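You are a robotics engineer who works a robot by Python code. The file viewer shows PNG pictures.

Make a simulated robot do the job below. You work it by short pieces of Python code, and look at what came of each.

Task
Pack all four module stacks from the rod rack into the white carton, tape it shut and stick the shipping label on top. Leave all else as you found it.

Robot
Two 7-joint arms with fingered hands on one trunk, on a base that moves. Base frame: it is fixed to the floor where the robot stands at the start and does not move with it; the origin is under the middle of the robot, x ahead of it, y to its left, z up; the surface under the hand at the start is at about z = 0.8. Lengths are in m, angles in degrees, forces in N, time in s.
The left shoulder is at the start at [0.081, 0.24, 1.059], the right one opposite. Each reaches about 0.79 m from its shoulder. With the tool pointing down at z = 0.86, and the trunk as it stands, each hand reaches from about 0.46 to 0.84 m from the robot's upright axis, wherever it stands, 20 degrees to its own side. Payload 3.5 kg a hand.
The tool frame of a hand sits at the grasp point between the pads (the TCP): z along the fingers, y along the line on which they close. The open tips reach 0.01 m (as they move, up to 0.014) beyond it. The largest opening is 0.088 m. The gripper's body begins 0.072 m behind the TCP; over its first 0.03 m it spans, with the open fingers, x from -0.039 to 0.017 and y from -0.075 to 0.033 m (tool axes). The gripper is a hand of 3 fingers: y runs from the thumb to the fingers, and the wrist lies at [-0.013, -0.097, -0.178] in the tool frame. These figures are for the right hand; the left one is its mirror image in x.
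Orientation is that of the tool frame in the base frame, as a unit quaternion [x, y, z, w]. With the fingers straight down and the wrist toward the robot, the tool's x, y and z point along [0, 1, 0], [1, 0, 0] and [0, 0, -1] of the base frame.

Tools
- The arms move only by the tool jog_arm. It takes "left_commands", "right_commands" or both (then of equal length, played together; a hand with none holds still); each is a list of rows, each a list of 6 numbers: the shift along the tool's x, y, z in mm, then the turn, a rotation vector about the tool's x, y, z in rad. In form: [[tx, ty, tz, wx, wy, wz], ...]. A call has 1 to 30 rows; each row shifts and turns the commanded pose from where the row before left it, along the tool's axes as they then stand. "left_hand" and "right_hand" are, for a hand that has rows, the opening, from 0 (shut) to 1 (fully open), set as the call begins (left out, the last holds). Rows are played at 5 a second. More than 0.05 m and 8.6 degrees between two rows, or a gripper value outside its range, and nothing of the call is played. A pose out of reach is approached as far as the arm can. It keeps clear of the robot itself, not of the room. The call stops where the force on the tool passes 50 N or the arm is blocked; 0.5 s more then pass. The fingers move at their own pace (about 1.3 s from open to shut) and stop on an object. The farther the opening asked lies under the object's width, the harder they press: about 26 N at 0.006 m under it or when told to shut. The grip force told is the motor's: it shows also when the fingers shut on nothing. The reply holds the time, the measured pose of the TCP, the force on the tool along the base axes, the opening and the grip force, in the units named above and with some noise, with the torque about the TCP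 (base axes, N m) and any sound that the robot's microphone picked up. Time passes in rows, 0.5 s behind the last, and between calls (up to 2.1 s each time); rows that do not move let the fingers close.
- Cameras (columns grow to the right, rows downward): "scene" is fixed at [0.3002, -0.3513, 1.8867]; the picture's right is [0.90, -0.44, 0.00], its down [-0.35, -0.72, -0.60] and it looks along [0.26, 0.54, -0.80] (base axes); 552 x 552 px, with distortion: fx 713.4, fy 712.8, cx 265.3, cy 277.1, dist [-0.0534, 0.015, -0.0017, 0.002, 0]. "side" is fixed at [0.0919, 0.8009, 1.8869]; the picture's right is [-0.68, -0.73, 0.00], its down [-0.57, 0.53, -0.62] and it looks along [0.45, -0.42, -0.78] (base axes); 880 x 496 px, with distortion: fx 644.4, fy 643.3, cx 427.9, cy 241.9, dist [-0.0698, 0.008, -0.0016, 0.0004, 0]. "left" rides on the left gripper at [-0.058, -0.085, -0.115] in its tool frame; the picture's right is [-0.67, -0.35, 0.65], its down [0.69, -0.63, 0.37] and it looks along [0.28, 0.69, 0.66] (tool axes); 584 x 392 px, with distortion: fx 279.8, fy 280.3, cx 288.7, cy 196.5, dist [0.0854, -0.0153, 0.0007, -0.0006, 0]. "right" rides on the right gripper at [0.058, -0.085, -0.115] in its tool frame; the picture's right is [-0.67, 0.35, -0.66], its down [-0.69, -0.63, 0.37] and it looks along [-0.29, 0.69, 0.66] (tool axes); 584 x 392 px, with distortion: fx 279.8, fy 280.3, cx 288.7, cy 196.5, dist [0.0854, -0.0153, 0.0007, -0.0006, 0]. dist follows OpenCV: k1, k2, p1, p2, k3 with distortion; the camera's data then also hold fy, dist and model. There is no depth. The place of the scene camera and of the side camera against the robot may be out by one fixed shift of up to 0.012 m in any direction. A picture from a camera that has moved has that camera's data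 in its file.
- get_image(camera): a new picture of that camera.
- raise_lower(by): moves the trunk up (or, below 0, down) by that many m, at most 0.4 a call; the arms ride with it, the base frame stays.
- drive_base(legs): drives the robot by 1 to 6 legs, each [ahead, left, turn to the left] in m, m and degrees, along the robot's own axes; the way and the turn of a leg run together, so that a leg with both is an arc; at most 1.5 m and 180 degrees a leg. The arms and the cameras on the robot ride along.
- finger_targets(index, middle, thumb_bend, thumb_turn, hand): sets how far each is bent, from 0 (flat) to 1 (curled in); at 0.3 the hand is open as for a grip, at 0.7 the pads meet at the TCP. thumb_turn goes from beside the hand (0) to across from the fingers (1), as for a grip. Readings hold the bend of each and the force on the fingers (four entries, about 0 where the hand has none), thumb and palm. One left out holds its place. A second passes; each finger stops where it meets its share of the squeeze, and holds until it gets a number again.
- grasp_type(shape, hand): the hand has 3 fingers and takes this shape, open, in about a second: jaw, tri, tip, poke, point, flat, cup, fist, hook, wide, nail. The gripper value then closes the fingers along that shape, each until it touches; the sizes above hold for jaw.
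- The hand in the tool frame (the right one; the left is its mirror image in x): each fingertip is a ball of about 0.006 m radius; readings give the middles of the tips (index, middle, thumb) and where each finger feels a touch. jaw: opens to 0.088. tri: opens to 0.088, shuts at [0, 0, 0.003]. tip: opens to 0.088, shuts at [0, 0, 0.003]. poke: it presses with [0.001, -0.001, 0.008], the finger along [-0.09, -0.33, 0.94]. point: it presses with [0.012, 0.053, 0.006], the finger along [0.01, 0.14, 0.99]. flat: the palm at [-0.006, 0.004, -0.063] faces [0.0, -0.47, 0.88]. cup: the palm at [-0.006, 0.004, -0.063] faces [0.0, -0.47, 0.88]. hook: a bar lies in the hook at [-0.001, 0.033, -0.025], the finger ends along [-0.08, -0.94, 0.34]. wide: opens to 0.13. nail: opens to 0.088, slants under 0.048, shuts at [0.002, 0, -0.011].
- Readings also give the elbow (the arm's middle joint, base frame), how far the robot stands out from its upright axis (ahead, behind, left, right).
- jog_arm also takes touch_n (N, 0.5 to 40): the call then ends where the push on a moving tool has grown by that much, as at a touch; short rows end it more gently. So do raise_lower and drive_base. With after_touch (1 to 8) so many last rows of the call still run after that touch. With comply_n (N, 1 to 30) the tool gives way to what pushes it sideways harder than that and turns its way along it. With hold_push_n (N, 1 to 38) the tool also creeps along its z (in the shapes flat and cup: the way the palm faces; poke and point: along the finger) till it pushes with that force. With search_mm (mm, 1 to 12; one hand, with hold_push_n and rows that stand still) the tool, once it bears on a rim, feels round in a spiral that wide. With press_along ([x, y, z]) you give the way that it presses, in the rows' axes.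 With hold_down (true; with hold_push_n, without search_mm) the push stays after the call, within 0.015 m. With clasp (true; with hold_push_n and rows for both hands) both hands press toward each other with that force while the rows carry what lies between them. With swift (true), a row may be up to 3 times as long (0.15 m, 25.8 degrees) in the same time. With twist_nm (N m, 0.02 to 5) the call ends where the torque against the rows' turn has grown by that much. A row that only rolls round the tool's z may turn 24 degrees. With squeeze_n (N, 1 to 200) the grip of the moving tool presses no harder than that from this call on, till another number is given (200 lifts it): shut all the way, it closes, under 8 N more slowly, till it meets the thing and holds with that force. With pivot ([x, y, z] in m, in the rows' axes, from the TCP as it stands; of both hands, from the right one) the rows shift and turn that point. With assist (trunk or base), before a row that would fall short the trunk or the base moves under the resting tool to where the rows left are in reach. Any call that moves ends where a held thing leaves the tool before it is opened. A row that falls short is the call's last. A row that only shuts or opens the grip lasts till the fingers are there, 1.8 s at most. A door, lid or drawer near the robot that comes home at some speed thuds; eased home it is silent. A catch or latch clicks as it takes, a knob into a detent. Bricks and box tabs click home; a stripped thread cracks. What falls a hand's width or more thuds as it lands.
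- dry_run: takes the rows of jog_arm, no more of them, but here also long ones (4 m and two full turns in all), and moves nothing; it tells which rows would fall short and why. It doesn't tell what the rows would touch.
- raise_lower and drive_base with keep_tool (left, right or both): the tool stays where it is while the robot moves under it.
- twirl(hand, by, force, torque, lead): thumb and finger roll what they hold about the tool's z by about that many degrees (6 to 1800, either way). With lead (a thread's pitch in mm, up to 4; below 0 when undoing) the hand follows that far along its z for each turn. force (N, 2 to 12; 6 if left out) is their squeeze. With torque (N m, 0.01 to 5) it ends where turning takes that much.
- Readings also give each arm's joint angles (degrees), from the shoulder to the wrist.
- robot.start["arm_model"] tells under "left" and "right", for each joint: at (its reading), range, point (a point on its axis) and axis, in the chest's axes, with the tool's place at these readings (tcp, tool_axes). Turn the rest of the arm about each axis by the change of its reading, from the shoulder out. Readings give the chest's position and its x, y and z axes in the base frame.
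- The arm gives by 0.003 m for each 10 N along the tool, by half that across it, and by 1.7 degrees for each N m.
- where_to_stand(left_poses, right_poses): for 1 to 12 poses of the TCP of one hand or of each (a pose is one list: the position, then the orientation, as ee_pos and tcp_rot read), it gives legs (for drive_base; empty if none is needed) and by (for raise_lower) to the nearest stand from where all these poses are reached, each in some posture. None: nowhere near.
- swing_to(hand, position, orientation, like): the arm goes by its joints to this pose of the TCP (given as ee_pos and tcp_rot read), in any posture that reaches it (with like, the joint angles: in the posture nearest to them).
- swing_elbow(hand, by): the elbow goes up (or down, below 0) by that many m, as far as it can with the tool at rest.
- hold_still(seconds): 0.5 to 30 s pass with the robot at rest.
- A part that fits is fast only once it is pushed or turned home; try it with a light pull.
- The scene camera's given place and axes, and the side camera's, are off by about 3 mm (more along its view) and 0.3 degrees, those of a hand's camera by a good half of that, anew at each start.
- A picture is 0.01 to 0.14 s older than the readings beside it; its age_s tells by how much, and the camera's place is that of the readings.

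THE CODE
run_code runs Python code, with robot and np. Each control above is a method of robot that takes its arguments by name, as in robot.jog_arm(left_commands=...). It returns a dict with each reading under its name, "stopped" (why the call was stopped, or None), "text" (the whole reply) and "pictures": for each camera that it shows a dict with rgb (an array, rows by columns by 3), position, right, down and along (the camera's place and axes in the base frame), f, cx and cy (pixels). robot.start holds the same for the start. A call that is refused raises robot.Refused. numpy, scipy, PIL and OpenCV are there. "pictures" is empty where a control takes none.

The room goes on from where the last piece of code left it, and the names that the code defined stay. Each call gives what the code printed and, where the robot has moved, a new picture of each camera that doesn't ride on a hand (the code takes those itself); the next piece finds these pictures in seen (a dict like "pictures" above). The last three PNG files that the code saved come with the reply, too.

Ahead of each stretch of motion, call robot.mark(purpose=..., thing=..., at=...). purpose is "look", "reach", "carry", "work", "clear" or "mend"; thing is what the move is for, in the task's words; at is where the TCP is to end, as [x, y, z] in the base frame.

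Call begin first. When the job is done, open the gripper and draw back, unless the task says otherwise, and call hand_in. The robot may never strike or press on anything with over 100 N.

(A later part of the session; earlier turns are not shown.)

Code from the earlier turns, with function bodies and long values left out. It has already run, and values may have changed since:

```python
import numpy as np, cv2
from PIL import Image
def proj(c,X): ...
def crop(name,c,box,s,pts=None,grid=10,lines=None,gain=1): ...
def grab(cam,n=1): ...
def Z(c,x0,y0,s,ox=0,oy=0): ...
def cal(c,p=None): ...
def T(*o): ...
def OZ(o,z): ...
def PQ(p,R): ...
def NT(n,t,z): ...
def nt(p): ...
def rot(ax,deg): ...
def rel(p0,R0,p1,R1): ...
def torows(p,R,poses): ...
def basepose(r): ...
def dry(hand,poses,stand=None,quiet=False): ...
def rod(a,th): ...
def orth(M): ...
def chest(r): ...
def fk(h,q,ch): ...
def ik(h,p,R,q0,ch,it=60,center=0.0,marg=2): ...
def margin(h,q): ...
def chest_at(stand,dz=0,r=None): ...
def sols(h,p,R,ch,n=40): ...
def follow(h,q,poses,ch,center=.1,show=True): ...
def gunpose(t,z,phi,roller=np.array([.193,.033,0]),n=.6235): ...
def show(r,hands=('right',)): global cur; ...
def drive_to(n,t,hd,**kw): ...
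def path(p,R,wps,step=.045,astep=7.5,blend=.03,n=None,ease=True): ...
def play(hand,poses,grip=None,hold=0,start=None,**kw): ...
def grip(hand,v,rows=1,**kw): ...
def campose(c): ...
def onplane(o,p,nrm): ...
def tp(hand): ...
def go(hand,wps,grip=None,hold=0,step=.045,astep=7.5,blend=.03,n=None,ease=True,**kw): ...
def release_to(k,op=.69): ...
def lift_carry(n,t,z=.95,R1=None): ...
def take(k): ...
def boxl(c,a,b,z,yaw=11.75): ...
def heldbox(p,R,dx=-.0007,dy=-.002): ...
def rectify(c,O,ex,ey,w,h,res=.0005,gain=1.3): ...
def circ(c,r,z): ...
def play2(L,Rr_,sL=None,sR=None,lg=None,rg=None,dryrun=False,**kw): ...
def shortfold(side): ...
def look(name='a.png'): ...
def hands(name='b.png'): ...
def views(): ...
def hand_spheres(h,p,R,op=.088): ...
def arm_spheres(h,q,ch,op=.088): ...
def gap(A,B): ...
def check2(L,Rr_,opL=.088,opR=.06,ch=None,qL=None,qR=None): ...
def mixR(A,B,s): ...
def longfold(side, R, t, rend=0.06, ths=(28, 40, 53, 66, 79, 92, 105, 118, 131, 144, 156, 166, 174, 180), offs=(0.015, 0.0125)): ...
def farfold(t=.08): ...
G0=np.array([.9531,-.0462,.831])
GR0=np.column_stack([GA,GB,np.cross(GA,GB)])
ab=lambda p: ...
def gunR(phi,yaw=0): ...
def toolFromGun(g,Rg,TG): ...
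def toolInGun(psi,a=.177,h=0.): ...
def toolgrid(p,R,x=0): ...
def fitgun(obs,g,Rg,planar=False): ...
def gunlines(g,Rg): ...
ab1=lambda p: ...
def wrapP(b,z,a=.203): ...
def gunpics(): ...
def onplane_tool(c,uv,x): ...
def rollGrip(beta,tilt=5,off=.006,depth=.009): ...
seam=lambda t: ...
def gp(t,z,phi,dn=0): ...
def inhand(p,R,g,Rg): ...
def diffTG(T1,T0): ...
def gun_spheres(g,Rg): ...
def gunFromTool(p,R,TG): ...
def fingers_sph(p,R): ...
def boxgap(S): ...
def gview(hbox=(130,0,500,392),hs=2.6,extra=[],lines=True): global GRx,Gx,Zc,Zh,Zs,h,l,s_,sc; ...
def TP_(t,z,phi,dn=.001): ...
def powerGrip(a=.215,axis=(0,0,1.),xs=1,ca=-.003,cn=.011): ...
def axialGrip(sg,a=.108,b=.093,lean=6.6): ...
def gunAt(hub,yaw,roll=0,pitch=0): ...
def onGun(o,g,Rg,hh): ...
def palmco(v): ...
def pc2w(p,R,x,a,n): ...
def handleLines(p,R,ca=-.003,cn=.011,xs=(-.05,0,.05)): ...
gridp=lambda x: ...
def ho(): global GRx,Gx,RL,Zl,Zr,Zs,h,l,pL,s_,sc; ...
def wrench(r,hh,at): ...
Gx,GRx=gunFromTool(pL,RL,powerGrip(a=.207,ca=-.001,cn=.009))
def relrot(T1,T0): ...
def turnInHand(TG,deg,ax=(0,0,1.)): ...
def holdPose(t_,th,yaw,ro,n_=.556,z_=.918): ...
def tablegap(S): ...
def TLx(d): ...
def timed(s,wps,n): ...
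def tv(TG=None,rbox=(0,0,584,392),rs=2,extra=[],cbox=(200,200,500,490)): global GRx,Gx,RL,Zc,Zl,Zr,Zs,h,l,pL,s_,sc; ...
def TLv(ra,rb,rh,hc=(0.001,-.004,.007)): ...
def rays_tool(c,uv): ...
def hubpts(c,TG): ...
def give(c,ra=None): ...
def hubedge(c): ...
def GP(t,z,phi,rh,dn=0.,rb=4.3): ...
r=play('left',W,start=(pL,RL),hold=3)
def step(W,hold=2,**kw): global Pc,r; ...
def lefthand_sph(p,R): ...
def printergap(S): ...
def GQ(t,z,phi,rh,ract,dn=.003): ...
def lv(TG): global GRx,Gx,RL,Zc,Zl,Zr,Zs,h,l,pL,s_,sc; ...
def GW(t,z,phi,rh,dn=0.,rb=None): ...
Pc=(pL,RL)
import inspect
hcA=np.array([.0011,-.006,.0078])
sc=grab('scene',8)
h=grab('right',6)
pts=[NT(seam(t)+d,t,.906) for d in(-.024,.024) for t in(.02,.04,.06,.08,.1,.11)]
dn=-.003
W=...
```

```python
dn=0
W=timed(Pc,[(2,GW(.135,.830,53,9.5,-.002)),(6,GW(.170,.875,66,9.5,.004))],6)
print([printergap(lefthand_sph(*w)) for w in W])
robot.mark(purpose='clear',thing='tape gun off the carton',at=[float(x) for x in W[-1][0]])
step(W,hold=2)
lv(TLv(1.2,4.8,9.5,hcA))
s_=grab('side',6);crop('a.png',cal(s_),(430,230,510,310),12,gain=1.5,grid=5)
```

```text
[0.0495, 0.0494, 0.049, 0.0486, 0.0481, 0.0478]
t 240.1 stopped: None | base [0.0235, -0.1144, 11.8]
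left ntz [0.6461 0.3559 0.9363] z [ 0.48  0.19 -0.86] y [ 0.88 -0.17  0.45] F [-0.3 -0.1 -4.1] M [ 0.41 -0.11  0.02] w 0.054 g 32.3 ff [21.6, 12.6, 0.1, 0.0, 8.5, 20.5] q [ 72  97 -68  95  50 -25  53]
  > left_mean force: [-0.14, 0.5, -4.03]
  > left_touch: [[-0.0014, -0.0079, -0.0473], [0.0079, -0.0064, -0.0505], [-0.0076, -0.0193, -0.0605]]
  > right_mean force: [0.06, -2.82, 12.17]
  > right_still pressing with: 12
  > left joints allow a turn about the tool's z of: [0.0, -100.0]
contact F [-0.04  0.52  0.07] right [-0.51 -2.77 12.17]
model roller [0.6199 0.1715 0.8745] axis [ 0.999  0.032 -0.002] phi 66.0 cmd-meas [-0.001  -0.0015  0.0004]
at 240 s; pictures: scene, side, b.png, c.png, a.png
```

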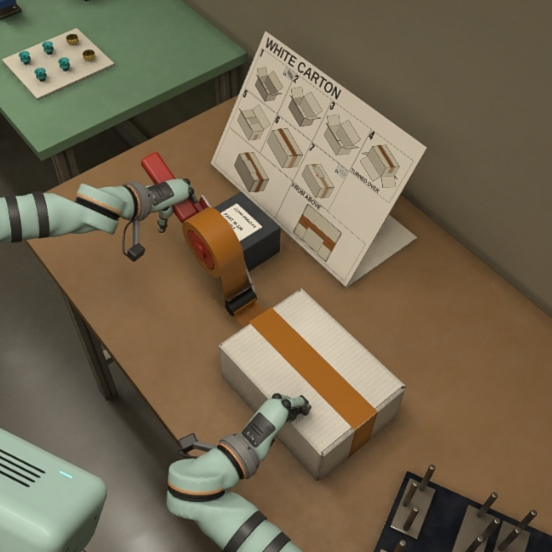

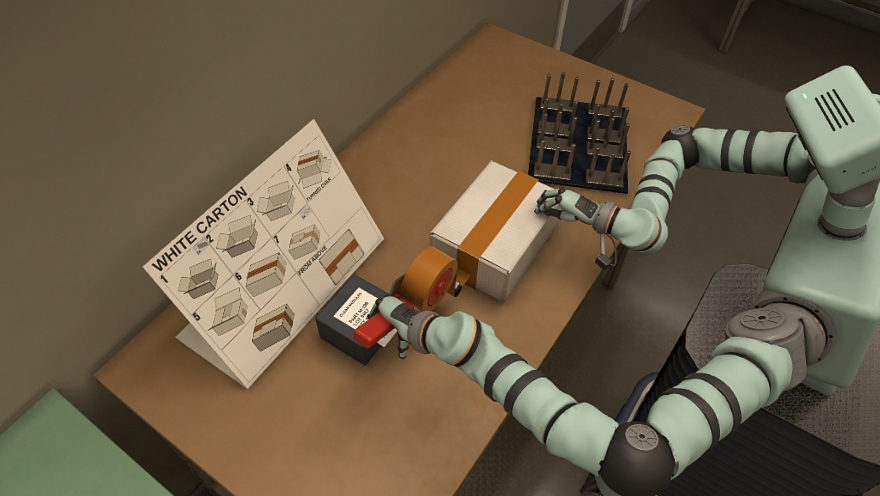

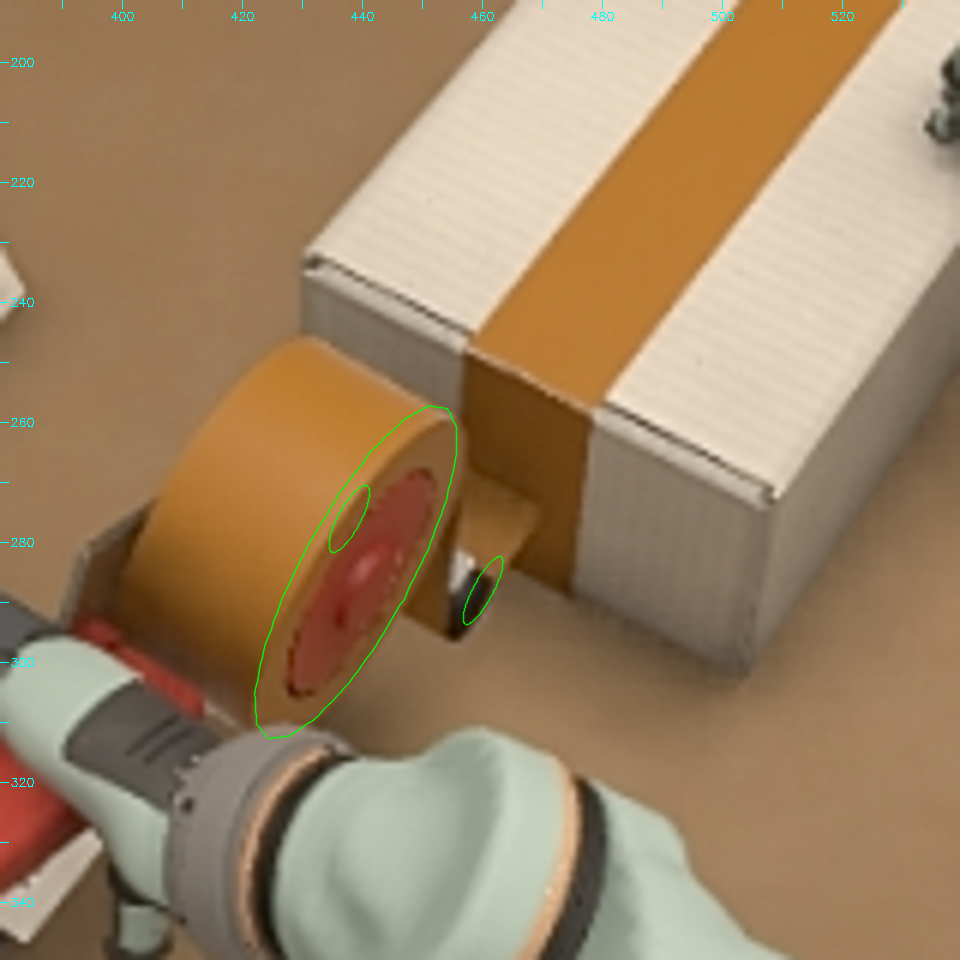

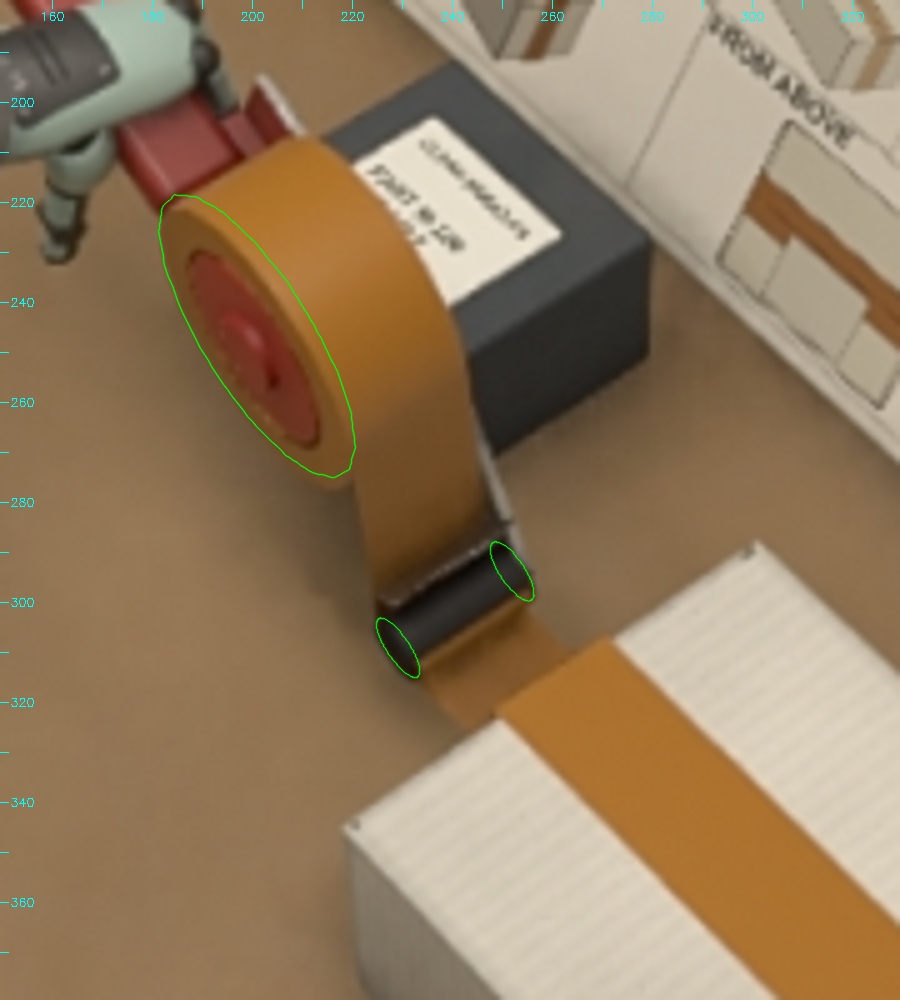

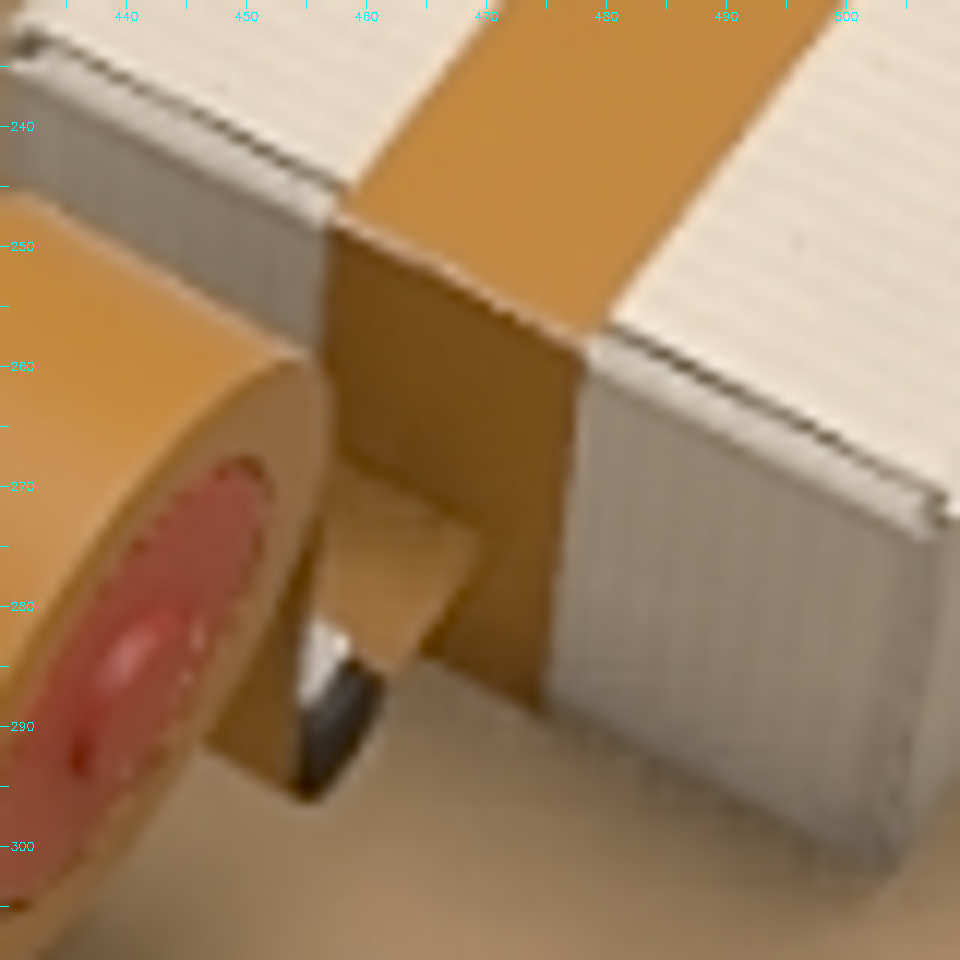

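```python
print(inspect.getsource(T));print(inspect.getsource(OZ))
sc=grab('scene',6)
Za=Z(s_,430,230,12);Zc=Z(sc,150,180,5)
P=T(Za(481,541),Zc(466,724));print(nt(P),GRx.T@(P-Gx))
pts=[NT(seam(.111)+d,.112,z) for d in(-.024,.024) for z in(.903,.88,.86,.847,.83,.8)]
crop('a.png',cal(s_),(430,230,510,310),12,gain=1.5,grid=5,pts=pts)
crop('b.png',cal(sc),(215,275,285,345),13,gain=1.3,grid=5,pts=pts)
```

```text
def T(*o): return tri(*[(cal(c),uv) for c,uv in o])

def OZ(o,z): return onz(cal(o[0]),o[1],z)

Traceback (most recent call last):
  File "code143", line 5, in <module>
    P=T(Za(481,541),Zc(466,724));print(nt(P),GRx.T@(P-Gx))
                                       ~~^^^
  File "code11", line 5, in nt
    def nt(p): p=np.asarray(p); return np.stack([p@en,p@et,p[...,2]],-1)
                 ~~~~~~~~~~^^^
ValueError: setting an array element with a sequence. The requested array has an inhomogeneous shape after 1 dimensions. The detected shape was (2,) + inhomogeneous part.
at 240 s; pictures: none, as the robot has not moved
```

```python
P,e=T(Za(481,541),Zc(466,724));print(nt(P),e,GRx.T@(P-Gx))
pts=[NT(seam(.111)+d,.112,z) for d in(-.024,.024) for z in(.903,.88,.86,.847,.83,.8)]
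crop('a.png',cal(s_),(430,230,510,310),12,gain=1.5,grid=5,pts=pts)
crop('b.png',cal(sc),(215,275,285,345),13,gain=1.3,grid=5,pts=pts)
```

```text
[0.5966 0.1331 0.8721] [0.001, 0.001] [-0.0354  0.013  -0.0245]
at 240 s; pictures: a.png, b.png
```

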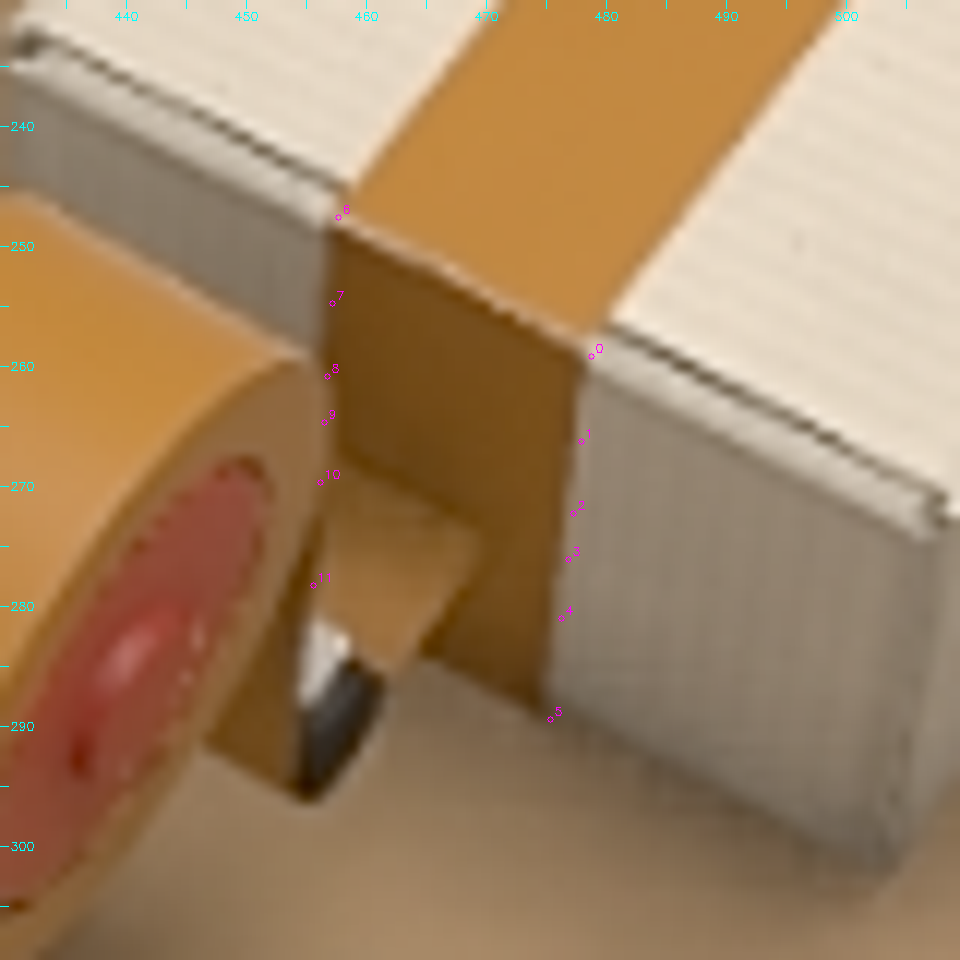

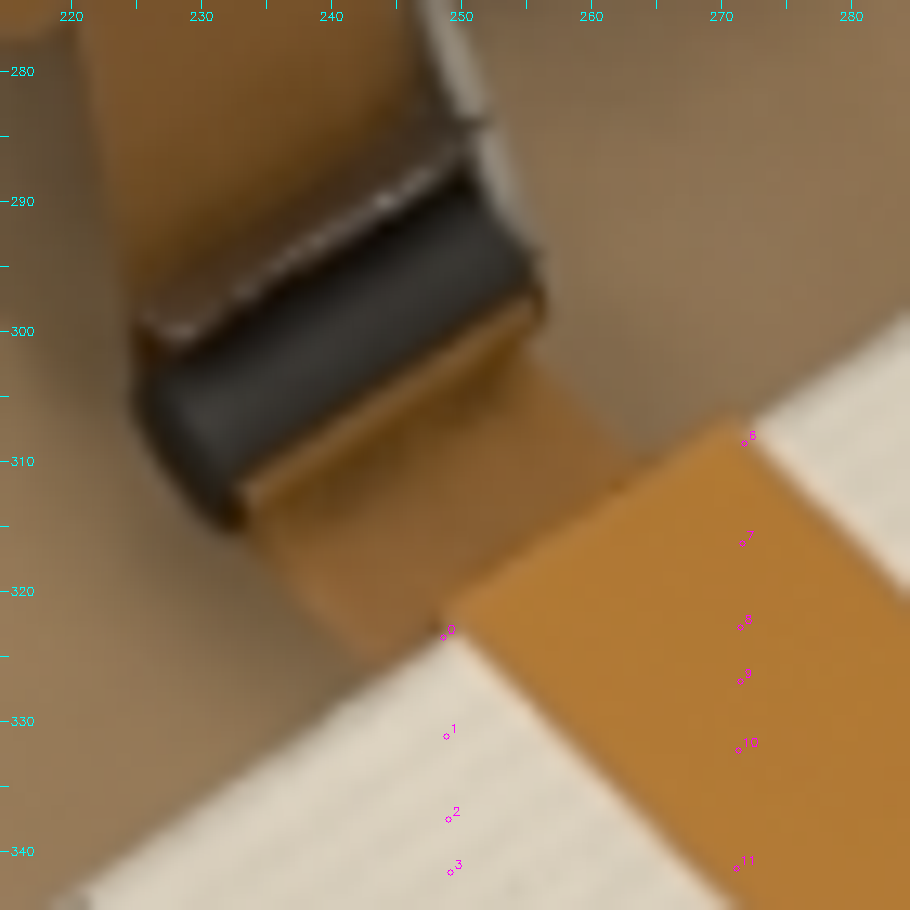

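```python
P0=robot.start['pictures'];print(P0.keys())
for nm,fn in(('scene','a.png'),('side','b.png')):
    c=dict(P0[nm]);c['name']=nm;c=cal(c)
    u,v=proj(c,G0)[0];u,v=int(u),int(v);print(nm,u,v)
    crop(fn,c,(u-45,v-45,u+45,v+45),10,gain=1.3,lines=gunlines(G0,GR0)[:1])
s2=grab('side',12)
a=np.asarray(s2['rgb'])[240:300,440:500].astype(float)
g=a.sum(2);g=np.clip((g-120)/(300-120),0,1)*255
Image.fromarray(g.astype(np.uint8)).resize((900,900),Image.BICUBIC).save('c.png')
```

```text
dict_keys(['scene', 'right', 'left', 'side'])
scene 536 383
side 438 119
at 240 s; pictures: a.png, b.png, c.png
```

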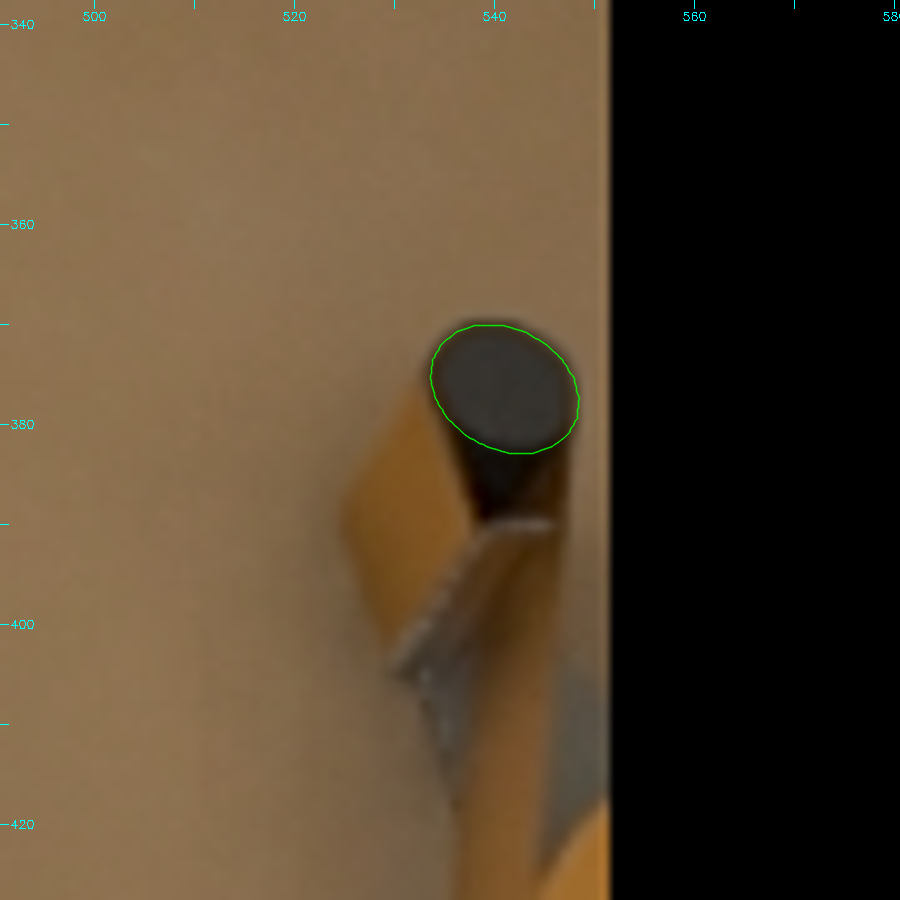

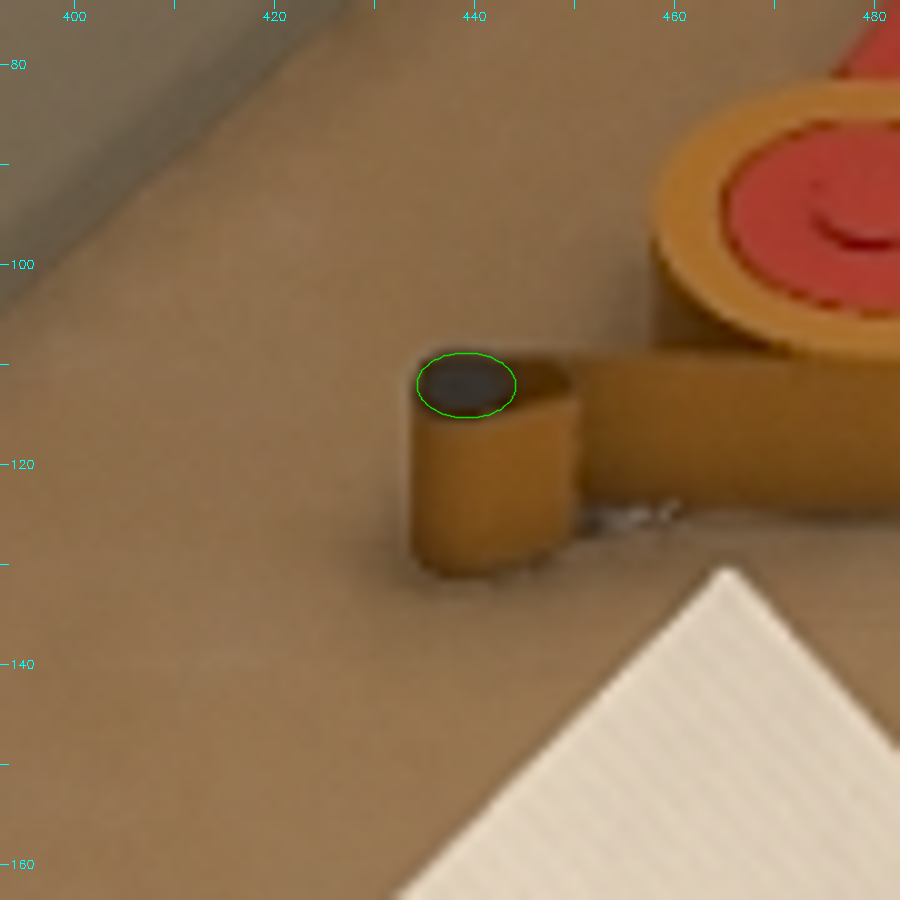

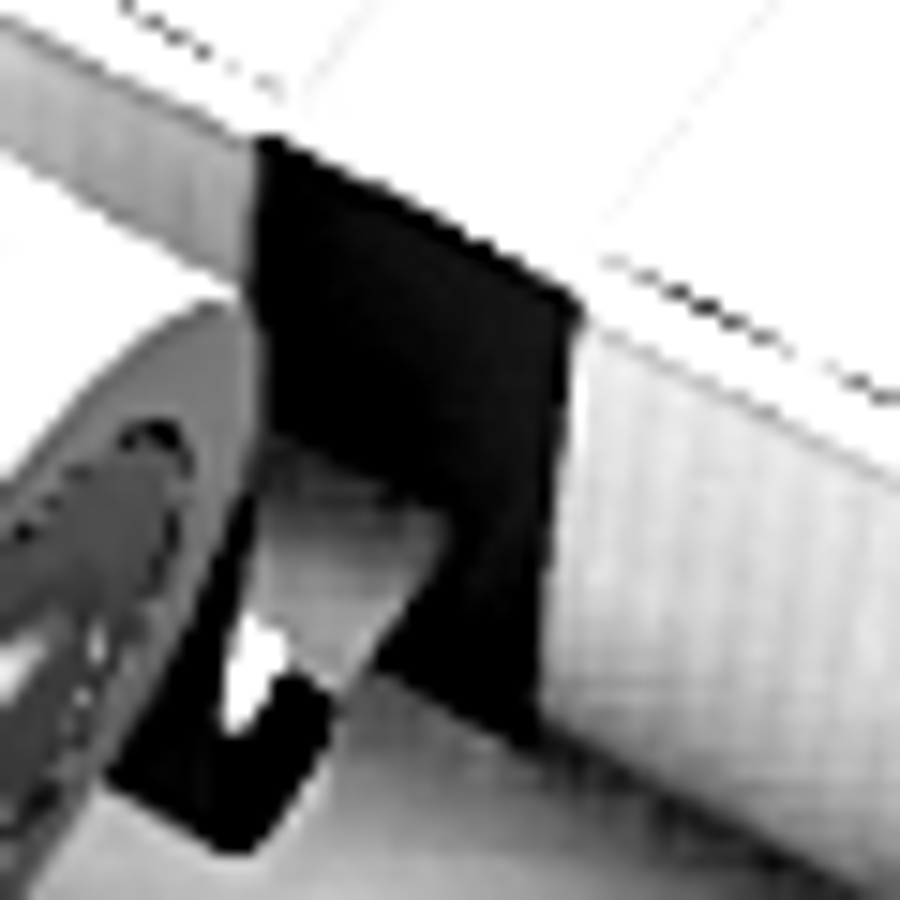

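```python
s2=grab('side',30)
a=np.asarray(s2['rgb'])[240:300,440:500].astype(float)
g=a.sum(2);print(np.round(g[10:50:2,16:38:1]).astype(int))
g=np.clip((g-95)/(175-95),0,1)*255
Image.fromarray(g.astype(np.uint8)).resize((900,900),Image.BICUBIC).save('c.png')
```

```text
[[230 145 101 105 132 252 359 381 342 309 307 302 302 302 302 302 303 303 304 305 305 304]
 [223 141 113 119 122 120 115 116 152 184 287 428 354 308 302 303 305 305 306 307 306 306]
 [189 120 113 118 118 121 125 128 128 128 123 114 125 228 370 343 319 306 307 306 306 306]
 [183 119 113 116 119 122 122 125 128 130 131 132 132 130 121 128 133 315 324 354 327 309]
 [161 105 109 112 116 118 121 124 125 127 128 132 131 133 135 134 134 129 124 154 228 300]
 [180  96 105 109 112 116 120 121 124 124 125 128 129 131 132 131 133 133 135 136 136 122]
 [216 157 106 105 108 113 117 119 121 122 124 125 125 128 128 131 134 134 134 136 137 132]
 [215 165 105 106 109 110 113 117 117 119 121 122 125 125 127 130 130 134 134 135 132 128]
 [216 157 102 105 109 110 113 109 110 113 115 118 121 123 127 128 131 132 134 135 130 130]
 [208 160 123  99  92 100 109 109 107 109 112 112 116 122 124 128 130 131 134 134 130 166]
 [177 144 138 137 144 134 119  98  97 104 110 113 116 122 125 127 128 131 132 133 128 210]
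 [155 140 150 145 158 156 154 156 154 139 112  94 105 110 118 123 125 127 132 135 128 244]
 [111 172 168 163 165 166 162 164 165 154 151 166 162 143 119 119 123 131 132 131 136 262]
 [135 203 193 190 189 189 184 180 176 177 176 178 176 147 122 118 129 126 128 125 156 264]
 [176 228 218 213 218 216 211 207 200 198 203 188 154 114 118 128 127 125 125 121 204 265]
 [227 234 228 227 226 230 227 227 225 228 222 117 105 115 119 122 122 122 118 115 205 257]
 [442 374 295 216 227 231 230 236 245 174  85  92 104 102 106 106 109 113 112 120 217 248]
 [461 458 439 197 230 230 224 227 169  86  77  90  92  95  96 100  99 100  99 122 203 232]
 [467 271  83  75  64  86 185 181 179 176 177 168 141 104  89  92  91  84  85 141 207 207]
 [185 111 100  58  41  88 196 189 183 180 182 179 186 191 184 162 129  91  64 103 147 165]]
at 240 s; pictures: c.png
```

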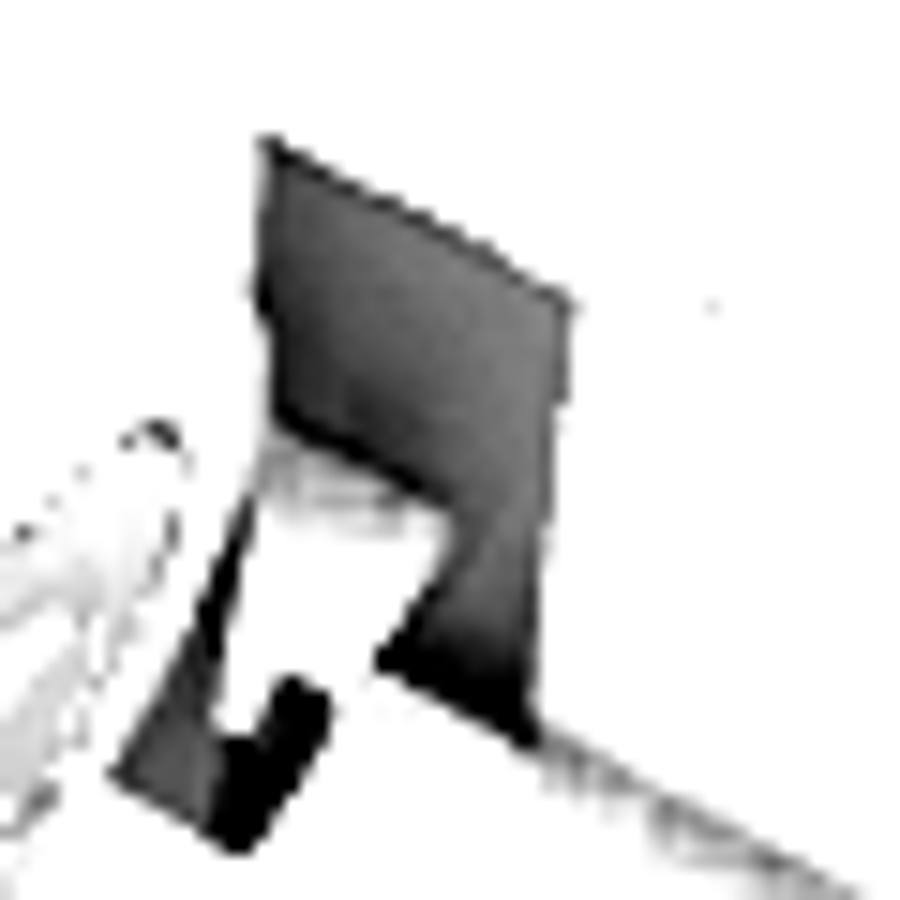

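```python
W=timed(Pc,[(4,GW(.148,.835,52,9.3,0)),(8,GW(.138,.818,41,8.8,-.002))],8)
print([printergap(lefthand_sph(*w)) for w in W])
robot.mark(purpose='work',thing='cut the tape',at=[float(x) for x in W[-1][0]])
step(W,hold=2)
lv(TLv(1.0,4.6,8.8,hcA))
```

```text
[0.0491, 0.0505, 0.0521, 0.054, 0.0565, 0.0594, 0.0626, 0.0658]
t 243.0 stopped: None | base [0.0235, -0.1144, 11.8]
left ntz [0.6419 0.2804 0.9511] z [ 0.46  0.55 -0.7 ] y [ 0.89 -0.33  0.32] F [-0.  -0.7 -3.3] M [ 0.37 -0.13  0.  ] w 0.0544 g 30.4 ff [20.7, 12.5, 0.0, 0.0, 8.7, 18.6] q [ 77  88 -66 110  41 -64  60]
  > left_mean force: [-0.01, -0.02, -3.89]
  > left_touch: [[-0.0005, -0.0064, -0.0474], [0.0081, -0.0062, -0.0489], [-0.0081, -0.0192, -0.0612]]
  > right_mean force: [0.36, -3.43, 11.86]
  > right_still pressing with: 12
  > left joints allow a turn about the tool's z of: [270.0, -160.0]
contact F [-0.01 -0.02  0.21] right [-0.34 -3.43 11.86]
model roller [0.6164 0.1352 0.818 ] axis [ 0.999  0.036 -0.005] phi 41.4 cmd-meas [-0.0024  0.0017  0.0011]
at 243 s; pictures: scene, side, a.png, b.png, c.png
```

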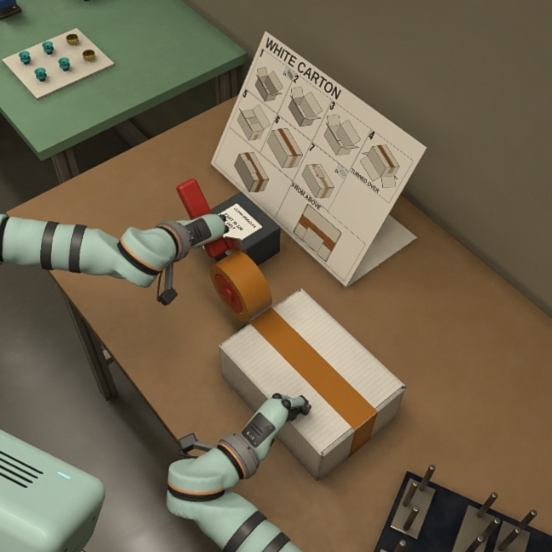

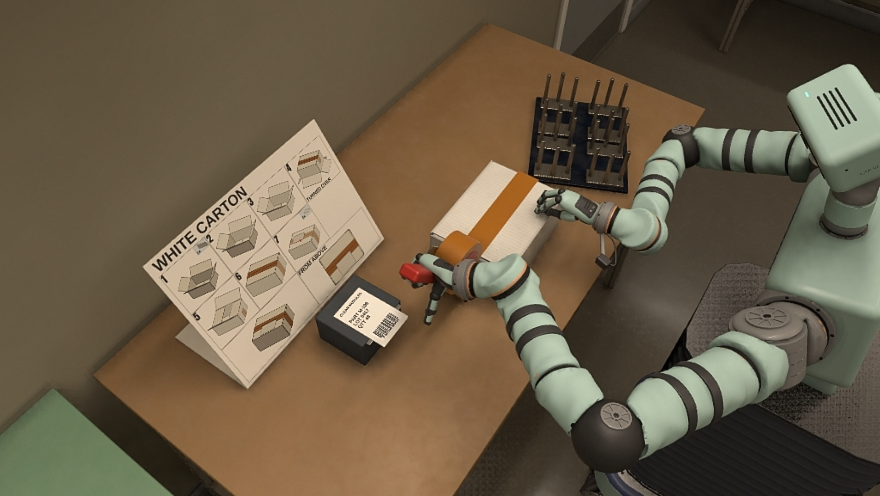

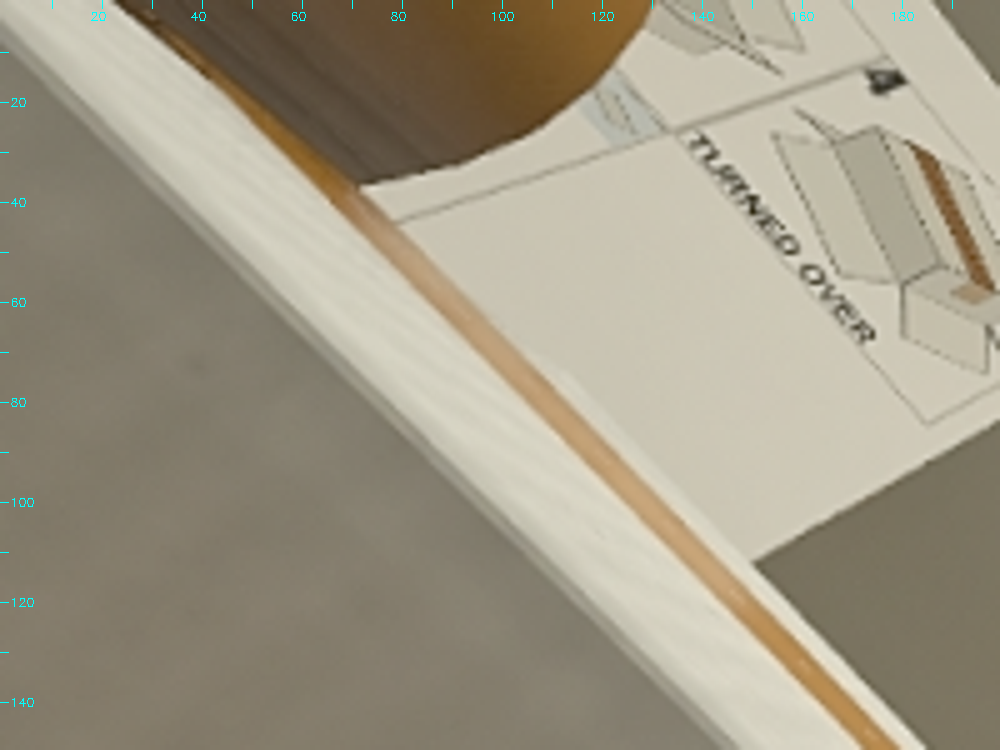

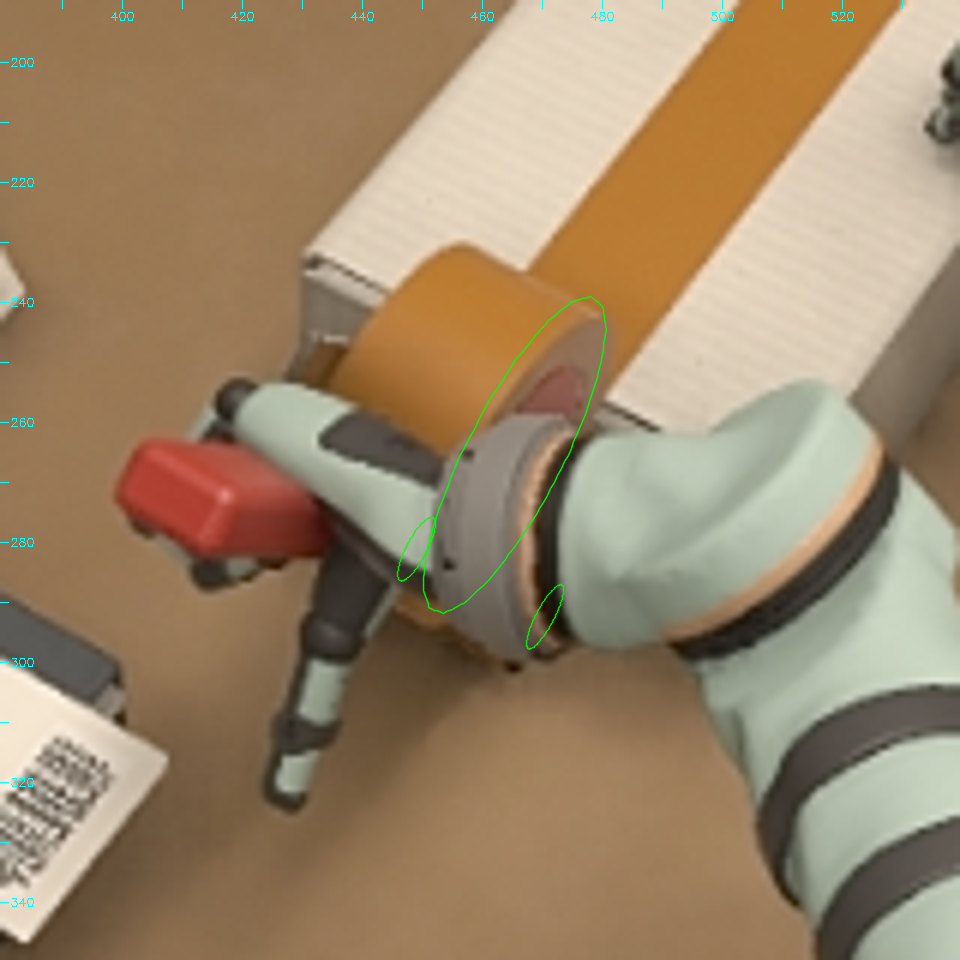

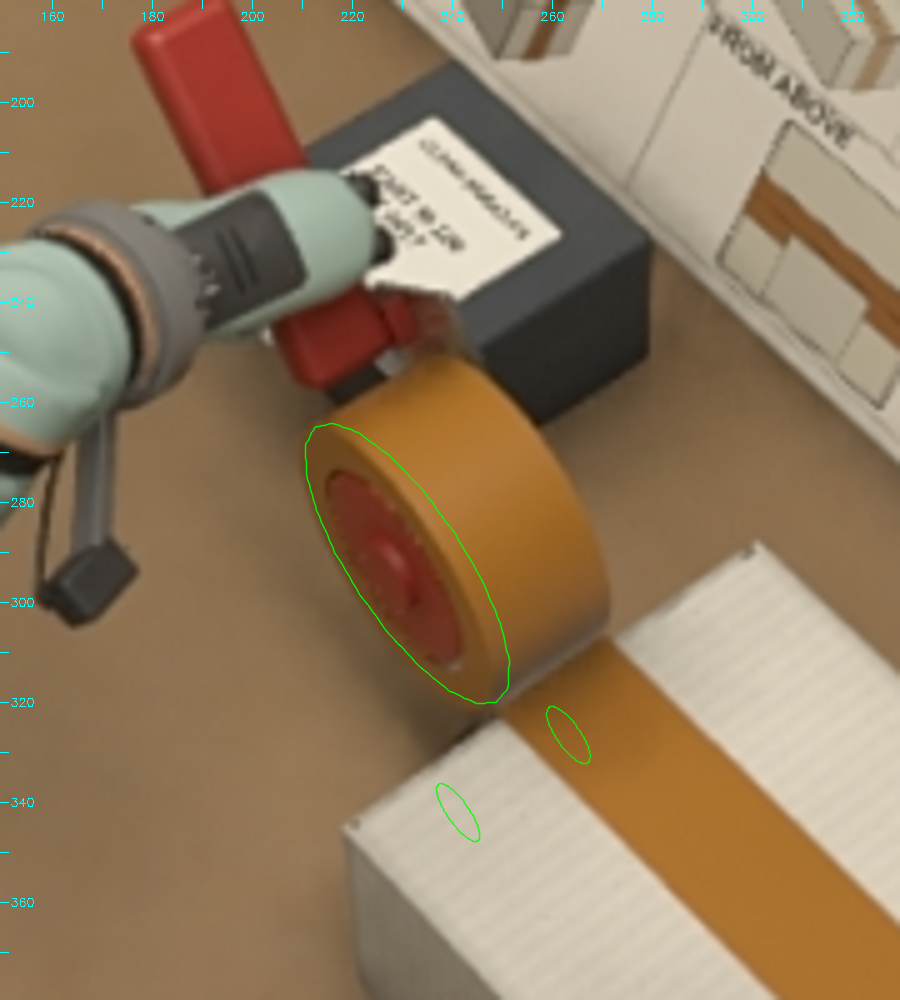

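```python
dn=-.004
W=timed(Pc,[(6,GW(.128,.845,68,9.5,dn)),(8,GW(.123,.848,71,13.5,dn))],8)
print([printergap(lefthand_sph(*w)) for w in W])
robot.mark(purpose='mend',thing='tape end on the left wall',at=[float(x) for x in GW(.123,.891,75,13.1,dn)[0]])
step(W,hold=2)
W=timed(Pc,[(8,GW(.123,.891,75,13.1,dn))],8)
step(W,hold=2)
lv(TLv(1.6,5.4,13.1,hcA))
```

```text
[0.0587, 0.0524, 0.0473, 0.0436, 0.0415, 0.0406, 0.0373, 0.0345]
t 245.5 stopped: None | base [0.0235, -0.1144, 11.8]
left ntz [0.6408 0.3109 0.8928] z [ 0.48  0.05 -0.87] y [ 0.87 -0.11  0.48] F [ 0.1  2.5 -3.7] M [ 0.45 -0.12 -0.02] w 0.0532 g 35.2 ff [24.8, 12.4, 0.0, 0.1, 6.2, 27.0] q [ 61  93 -61  99  34 -24  73]
  > left_mean force: [-0.83, 3.07, -3.88]
  > left_touch: [[-0.0001, -0.0067, -0.0477], [0.0068, -0.0068, -0.0484], [-0.007, -0.0183, -0.0613]]
  > right_mean force: [-0.05, -4.39, 11.76]
  > right_still pressing with: 12
  > left joints allow a turn about the tool's z of: [10.0, -100.0]
contact F [-0.19  3.17  0.22] right [-0.94 -4.29 11.76]
t 247.6 stopped: None | base [0.0235, -0.1144, 11.8]
left ntz [0.6403 0.3153 0.9234] z [ 0.48 -0.01 -0.88] y [ 0.87 -0.07  0.48] F [-0.4  2.8 -3.9] M [ 0.53 -0.08 -0.05] w 0.053 g 38.4 ff [24.8, 18.8, 0.0, 0.1, 5.3, 28.4] q [ 67  96 -64  98  45 -21  67]
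  > left_mean force: [-0.54, 2.99, -4.26]
  > left_touch: [[-0.0009, -0.0072, -0.0459], [0.0063, -0.0055, -0.0476], [-0.0084, -0.0192, -0.0609]]
  > right_mean force: [0.33, -3.55, 11.59]
  > right_still pressing with: 12
  > left joints allow a turn about the tool's z of: [0.0, -90.0]
contact F [ 0.08  3.04 -0.16] right [-0.4  -3.54 11.59]
model roller [0.6137 0.1262 0.8917] axis [ 1.     0.029 -0.001] phi 75.3 cmd-meas [-0.0016 -0.0034  0.0003]
at 248 s; pictures: scene, side, a.png, b.png, c.png
```

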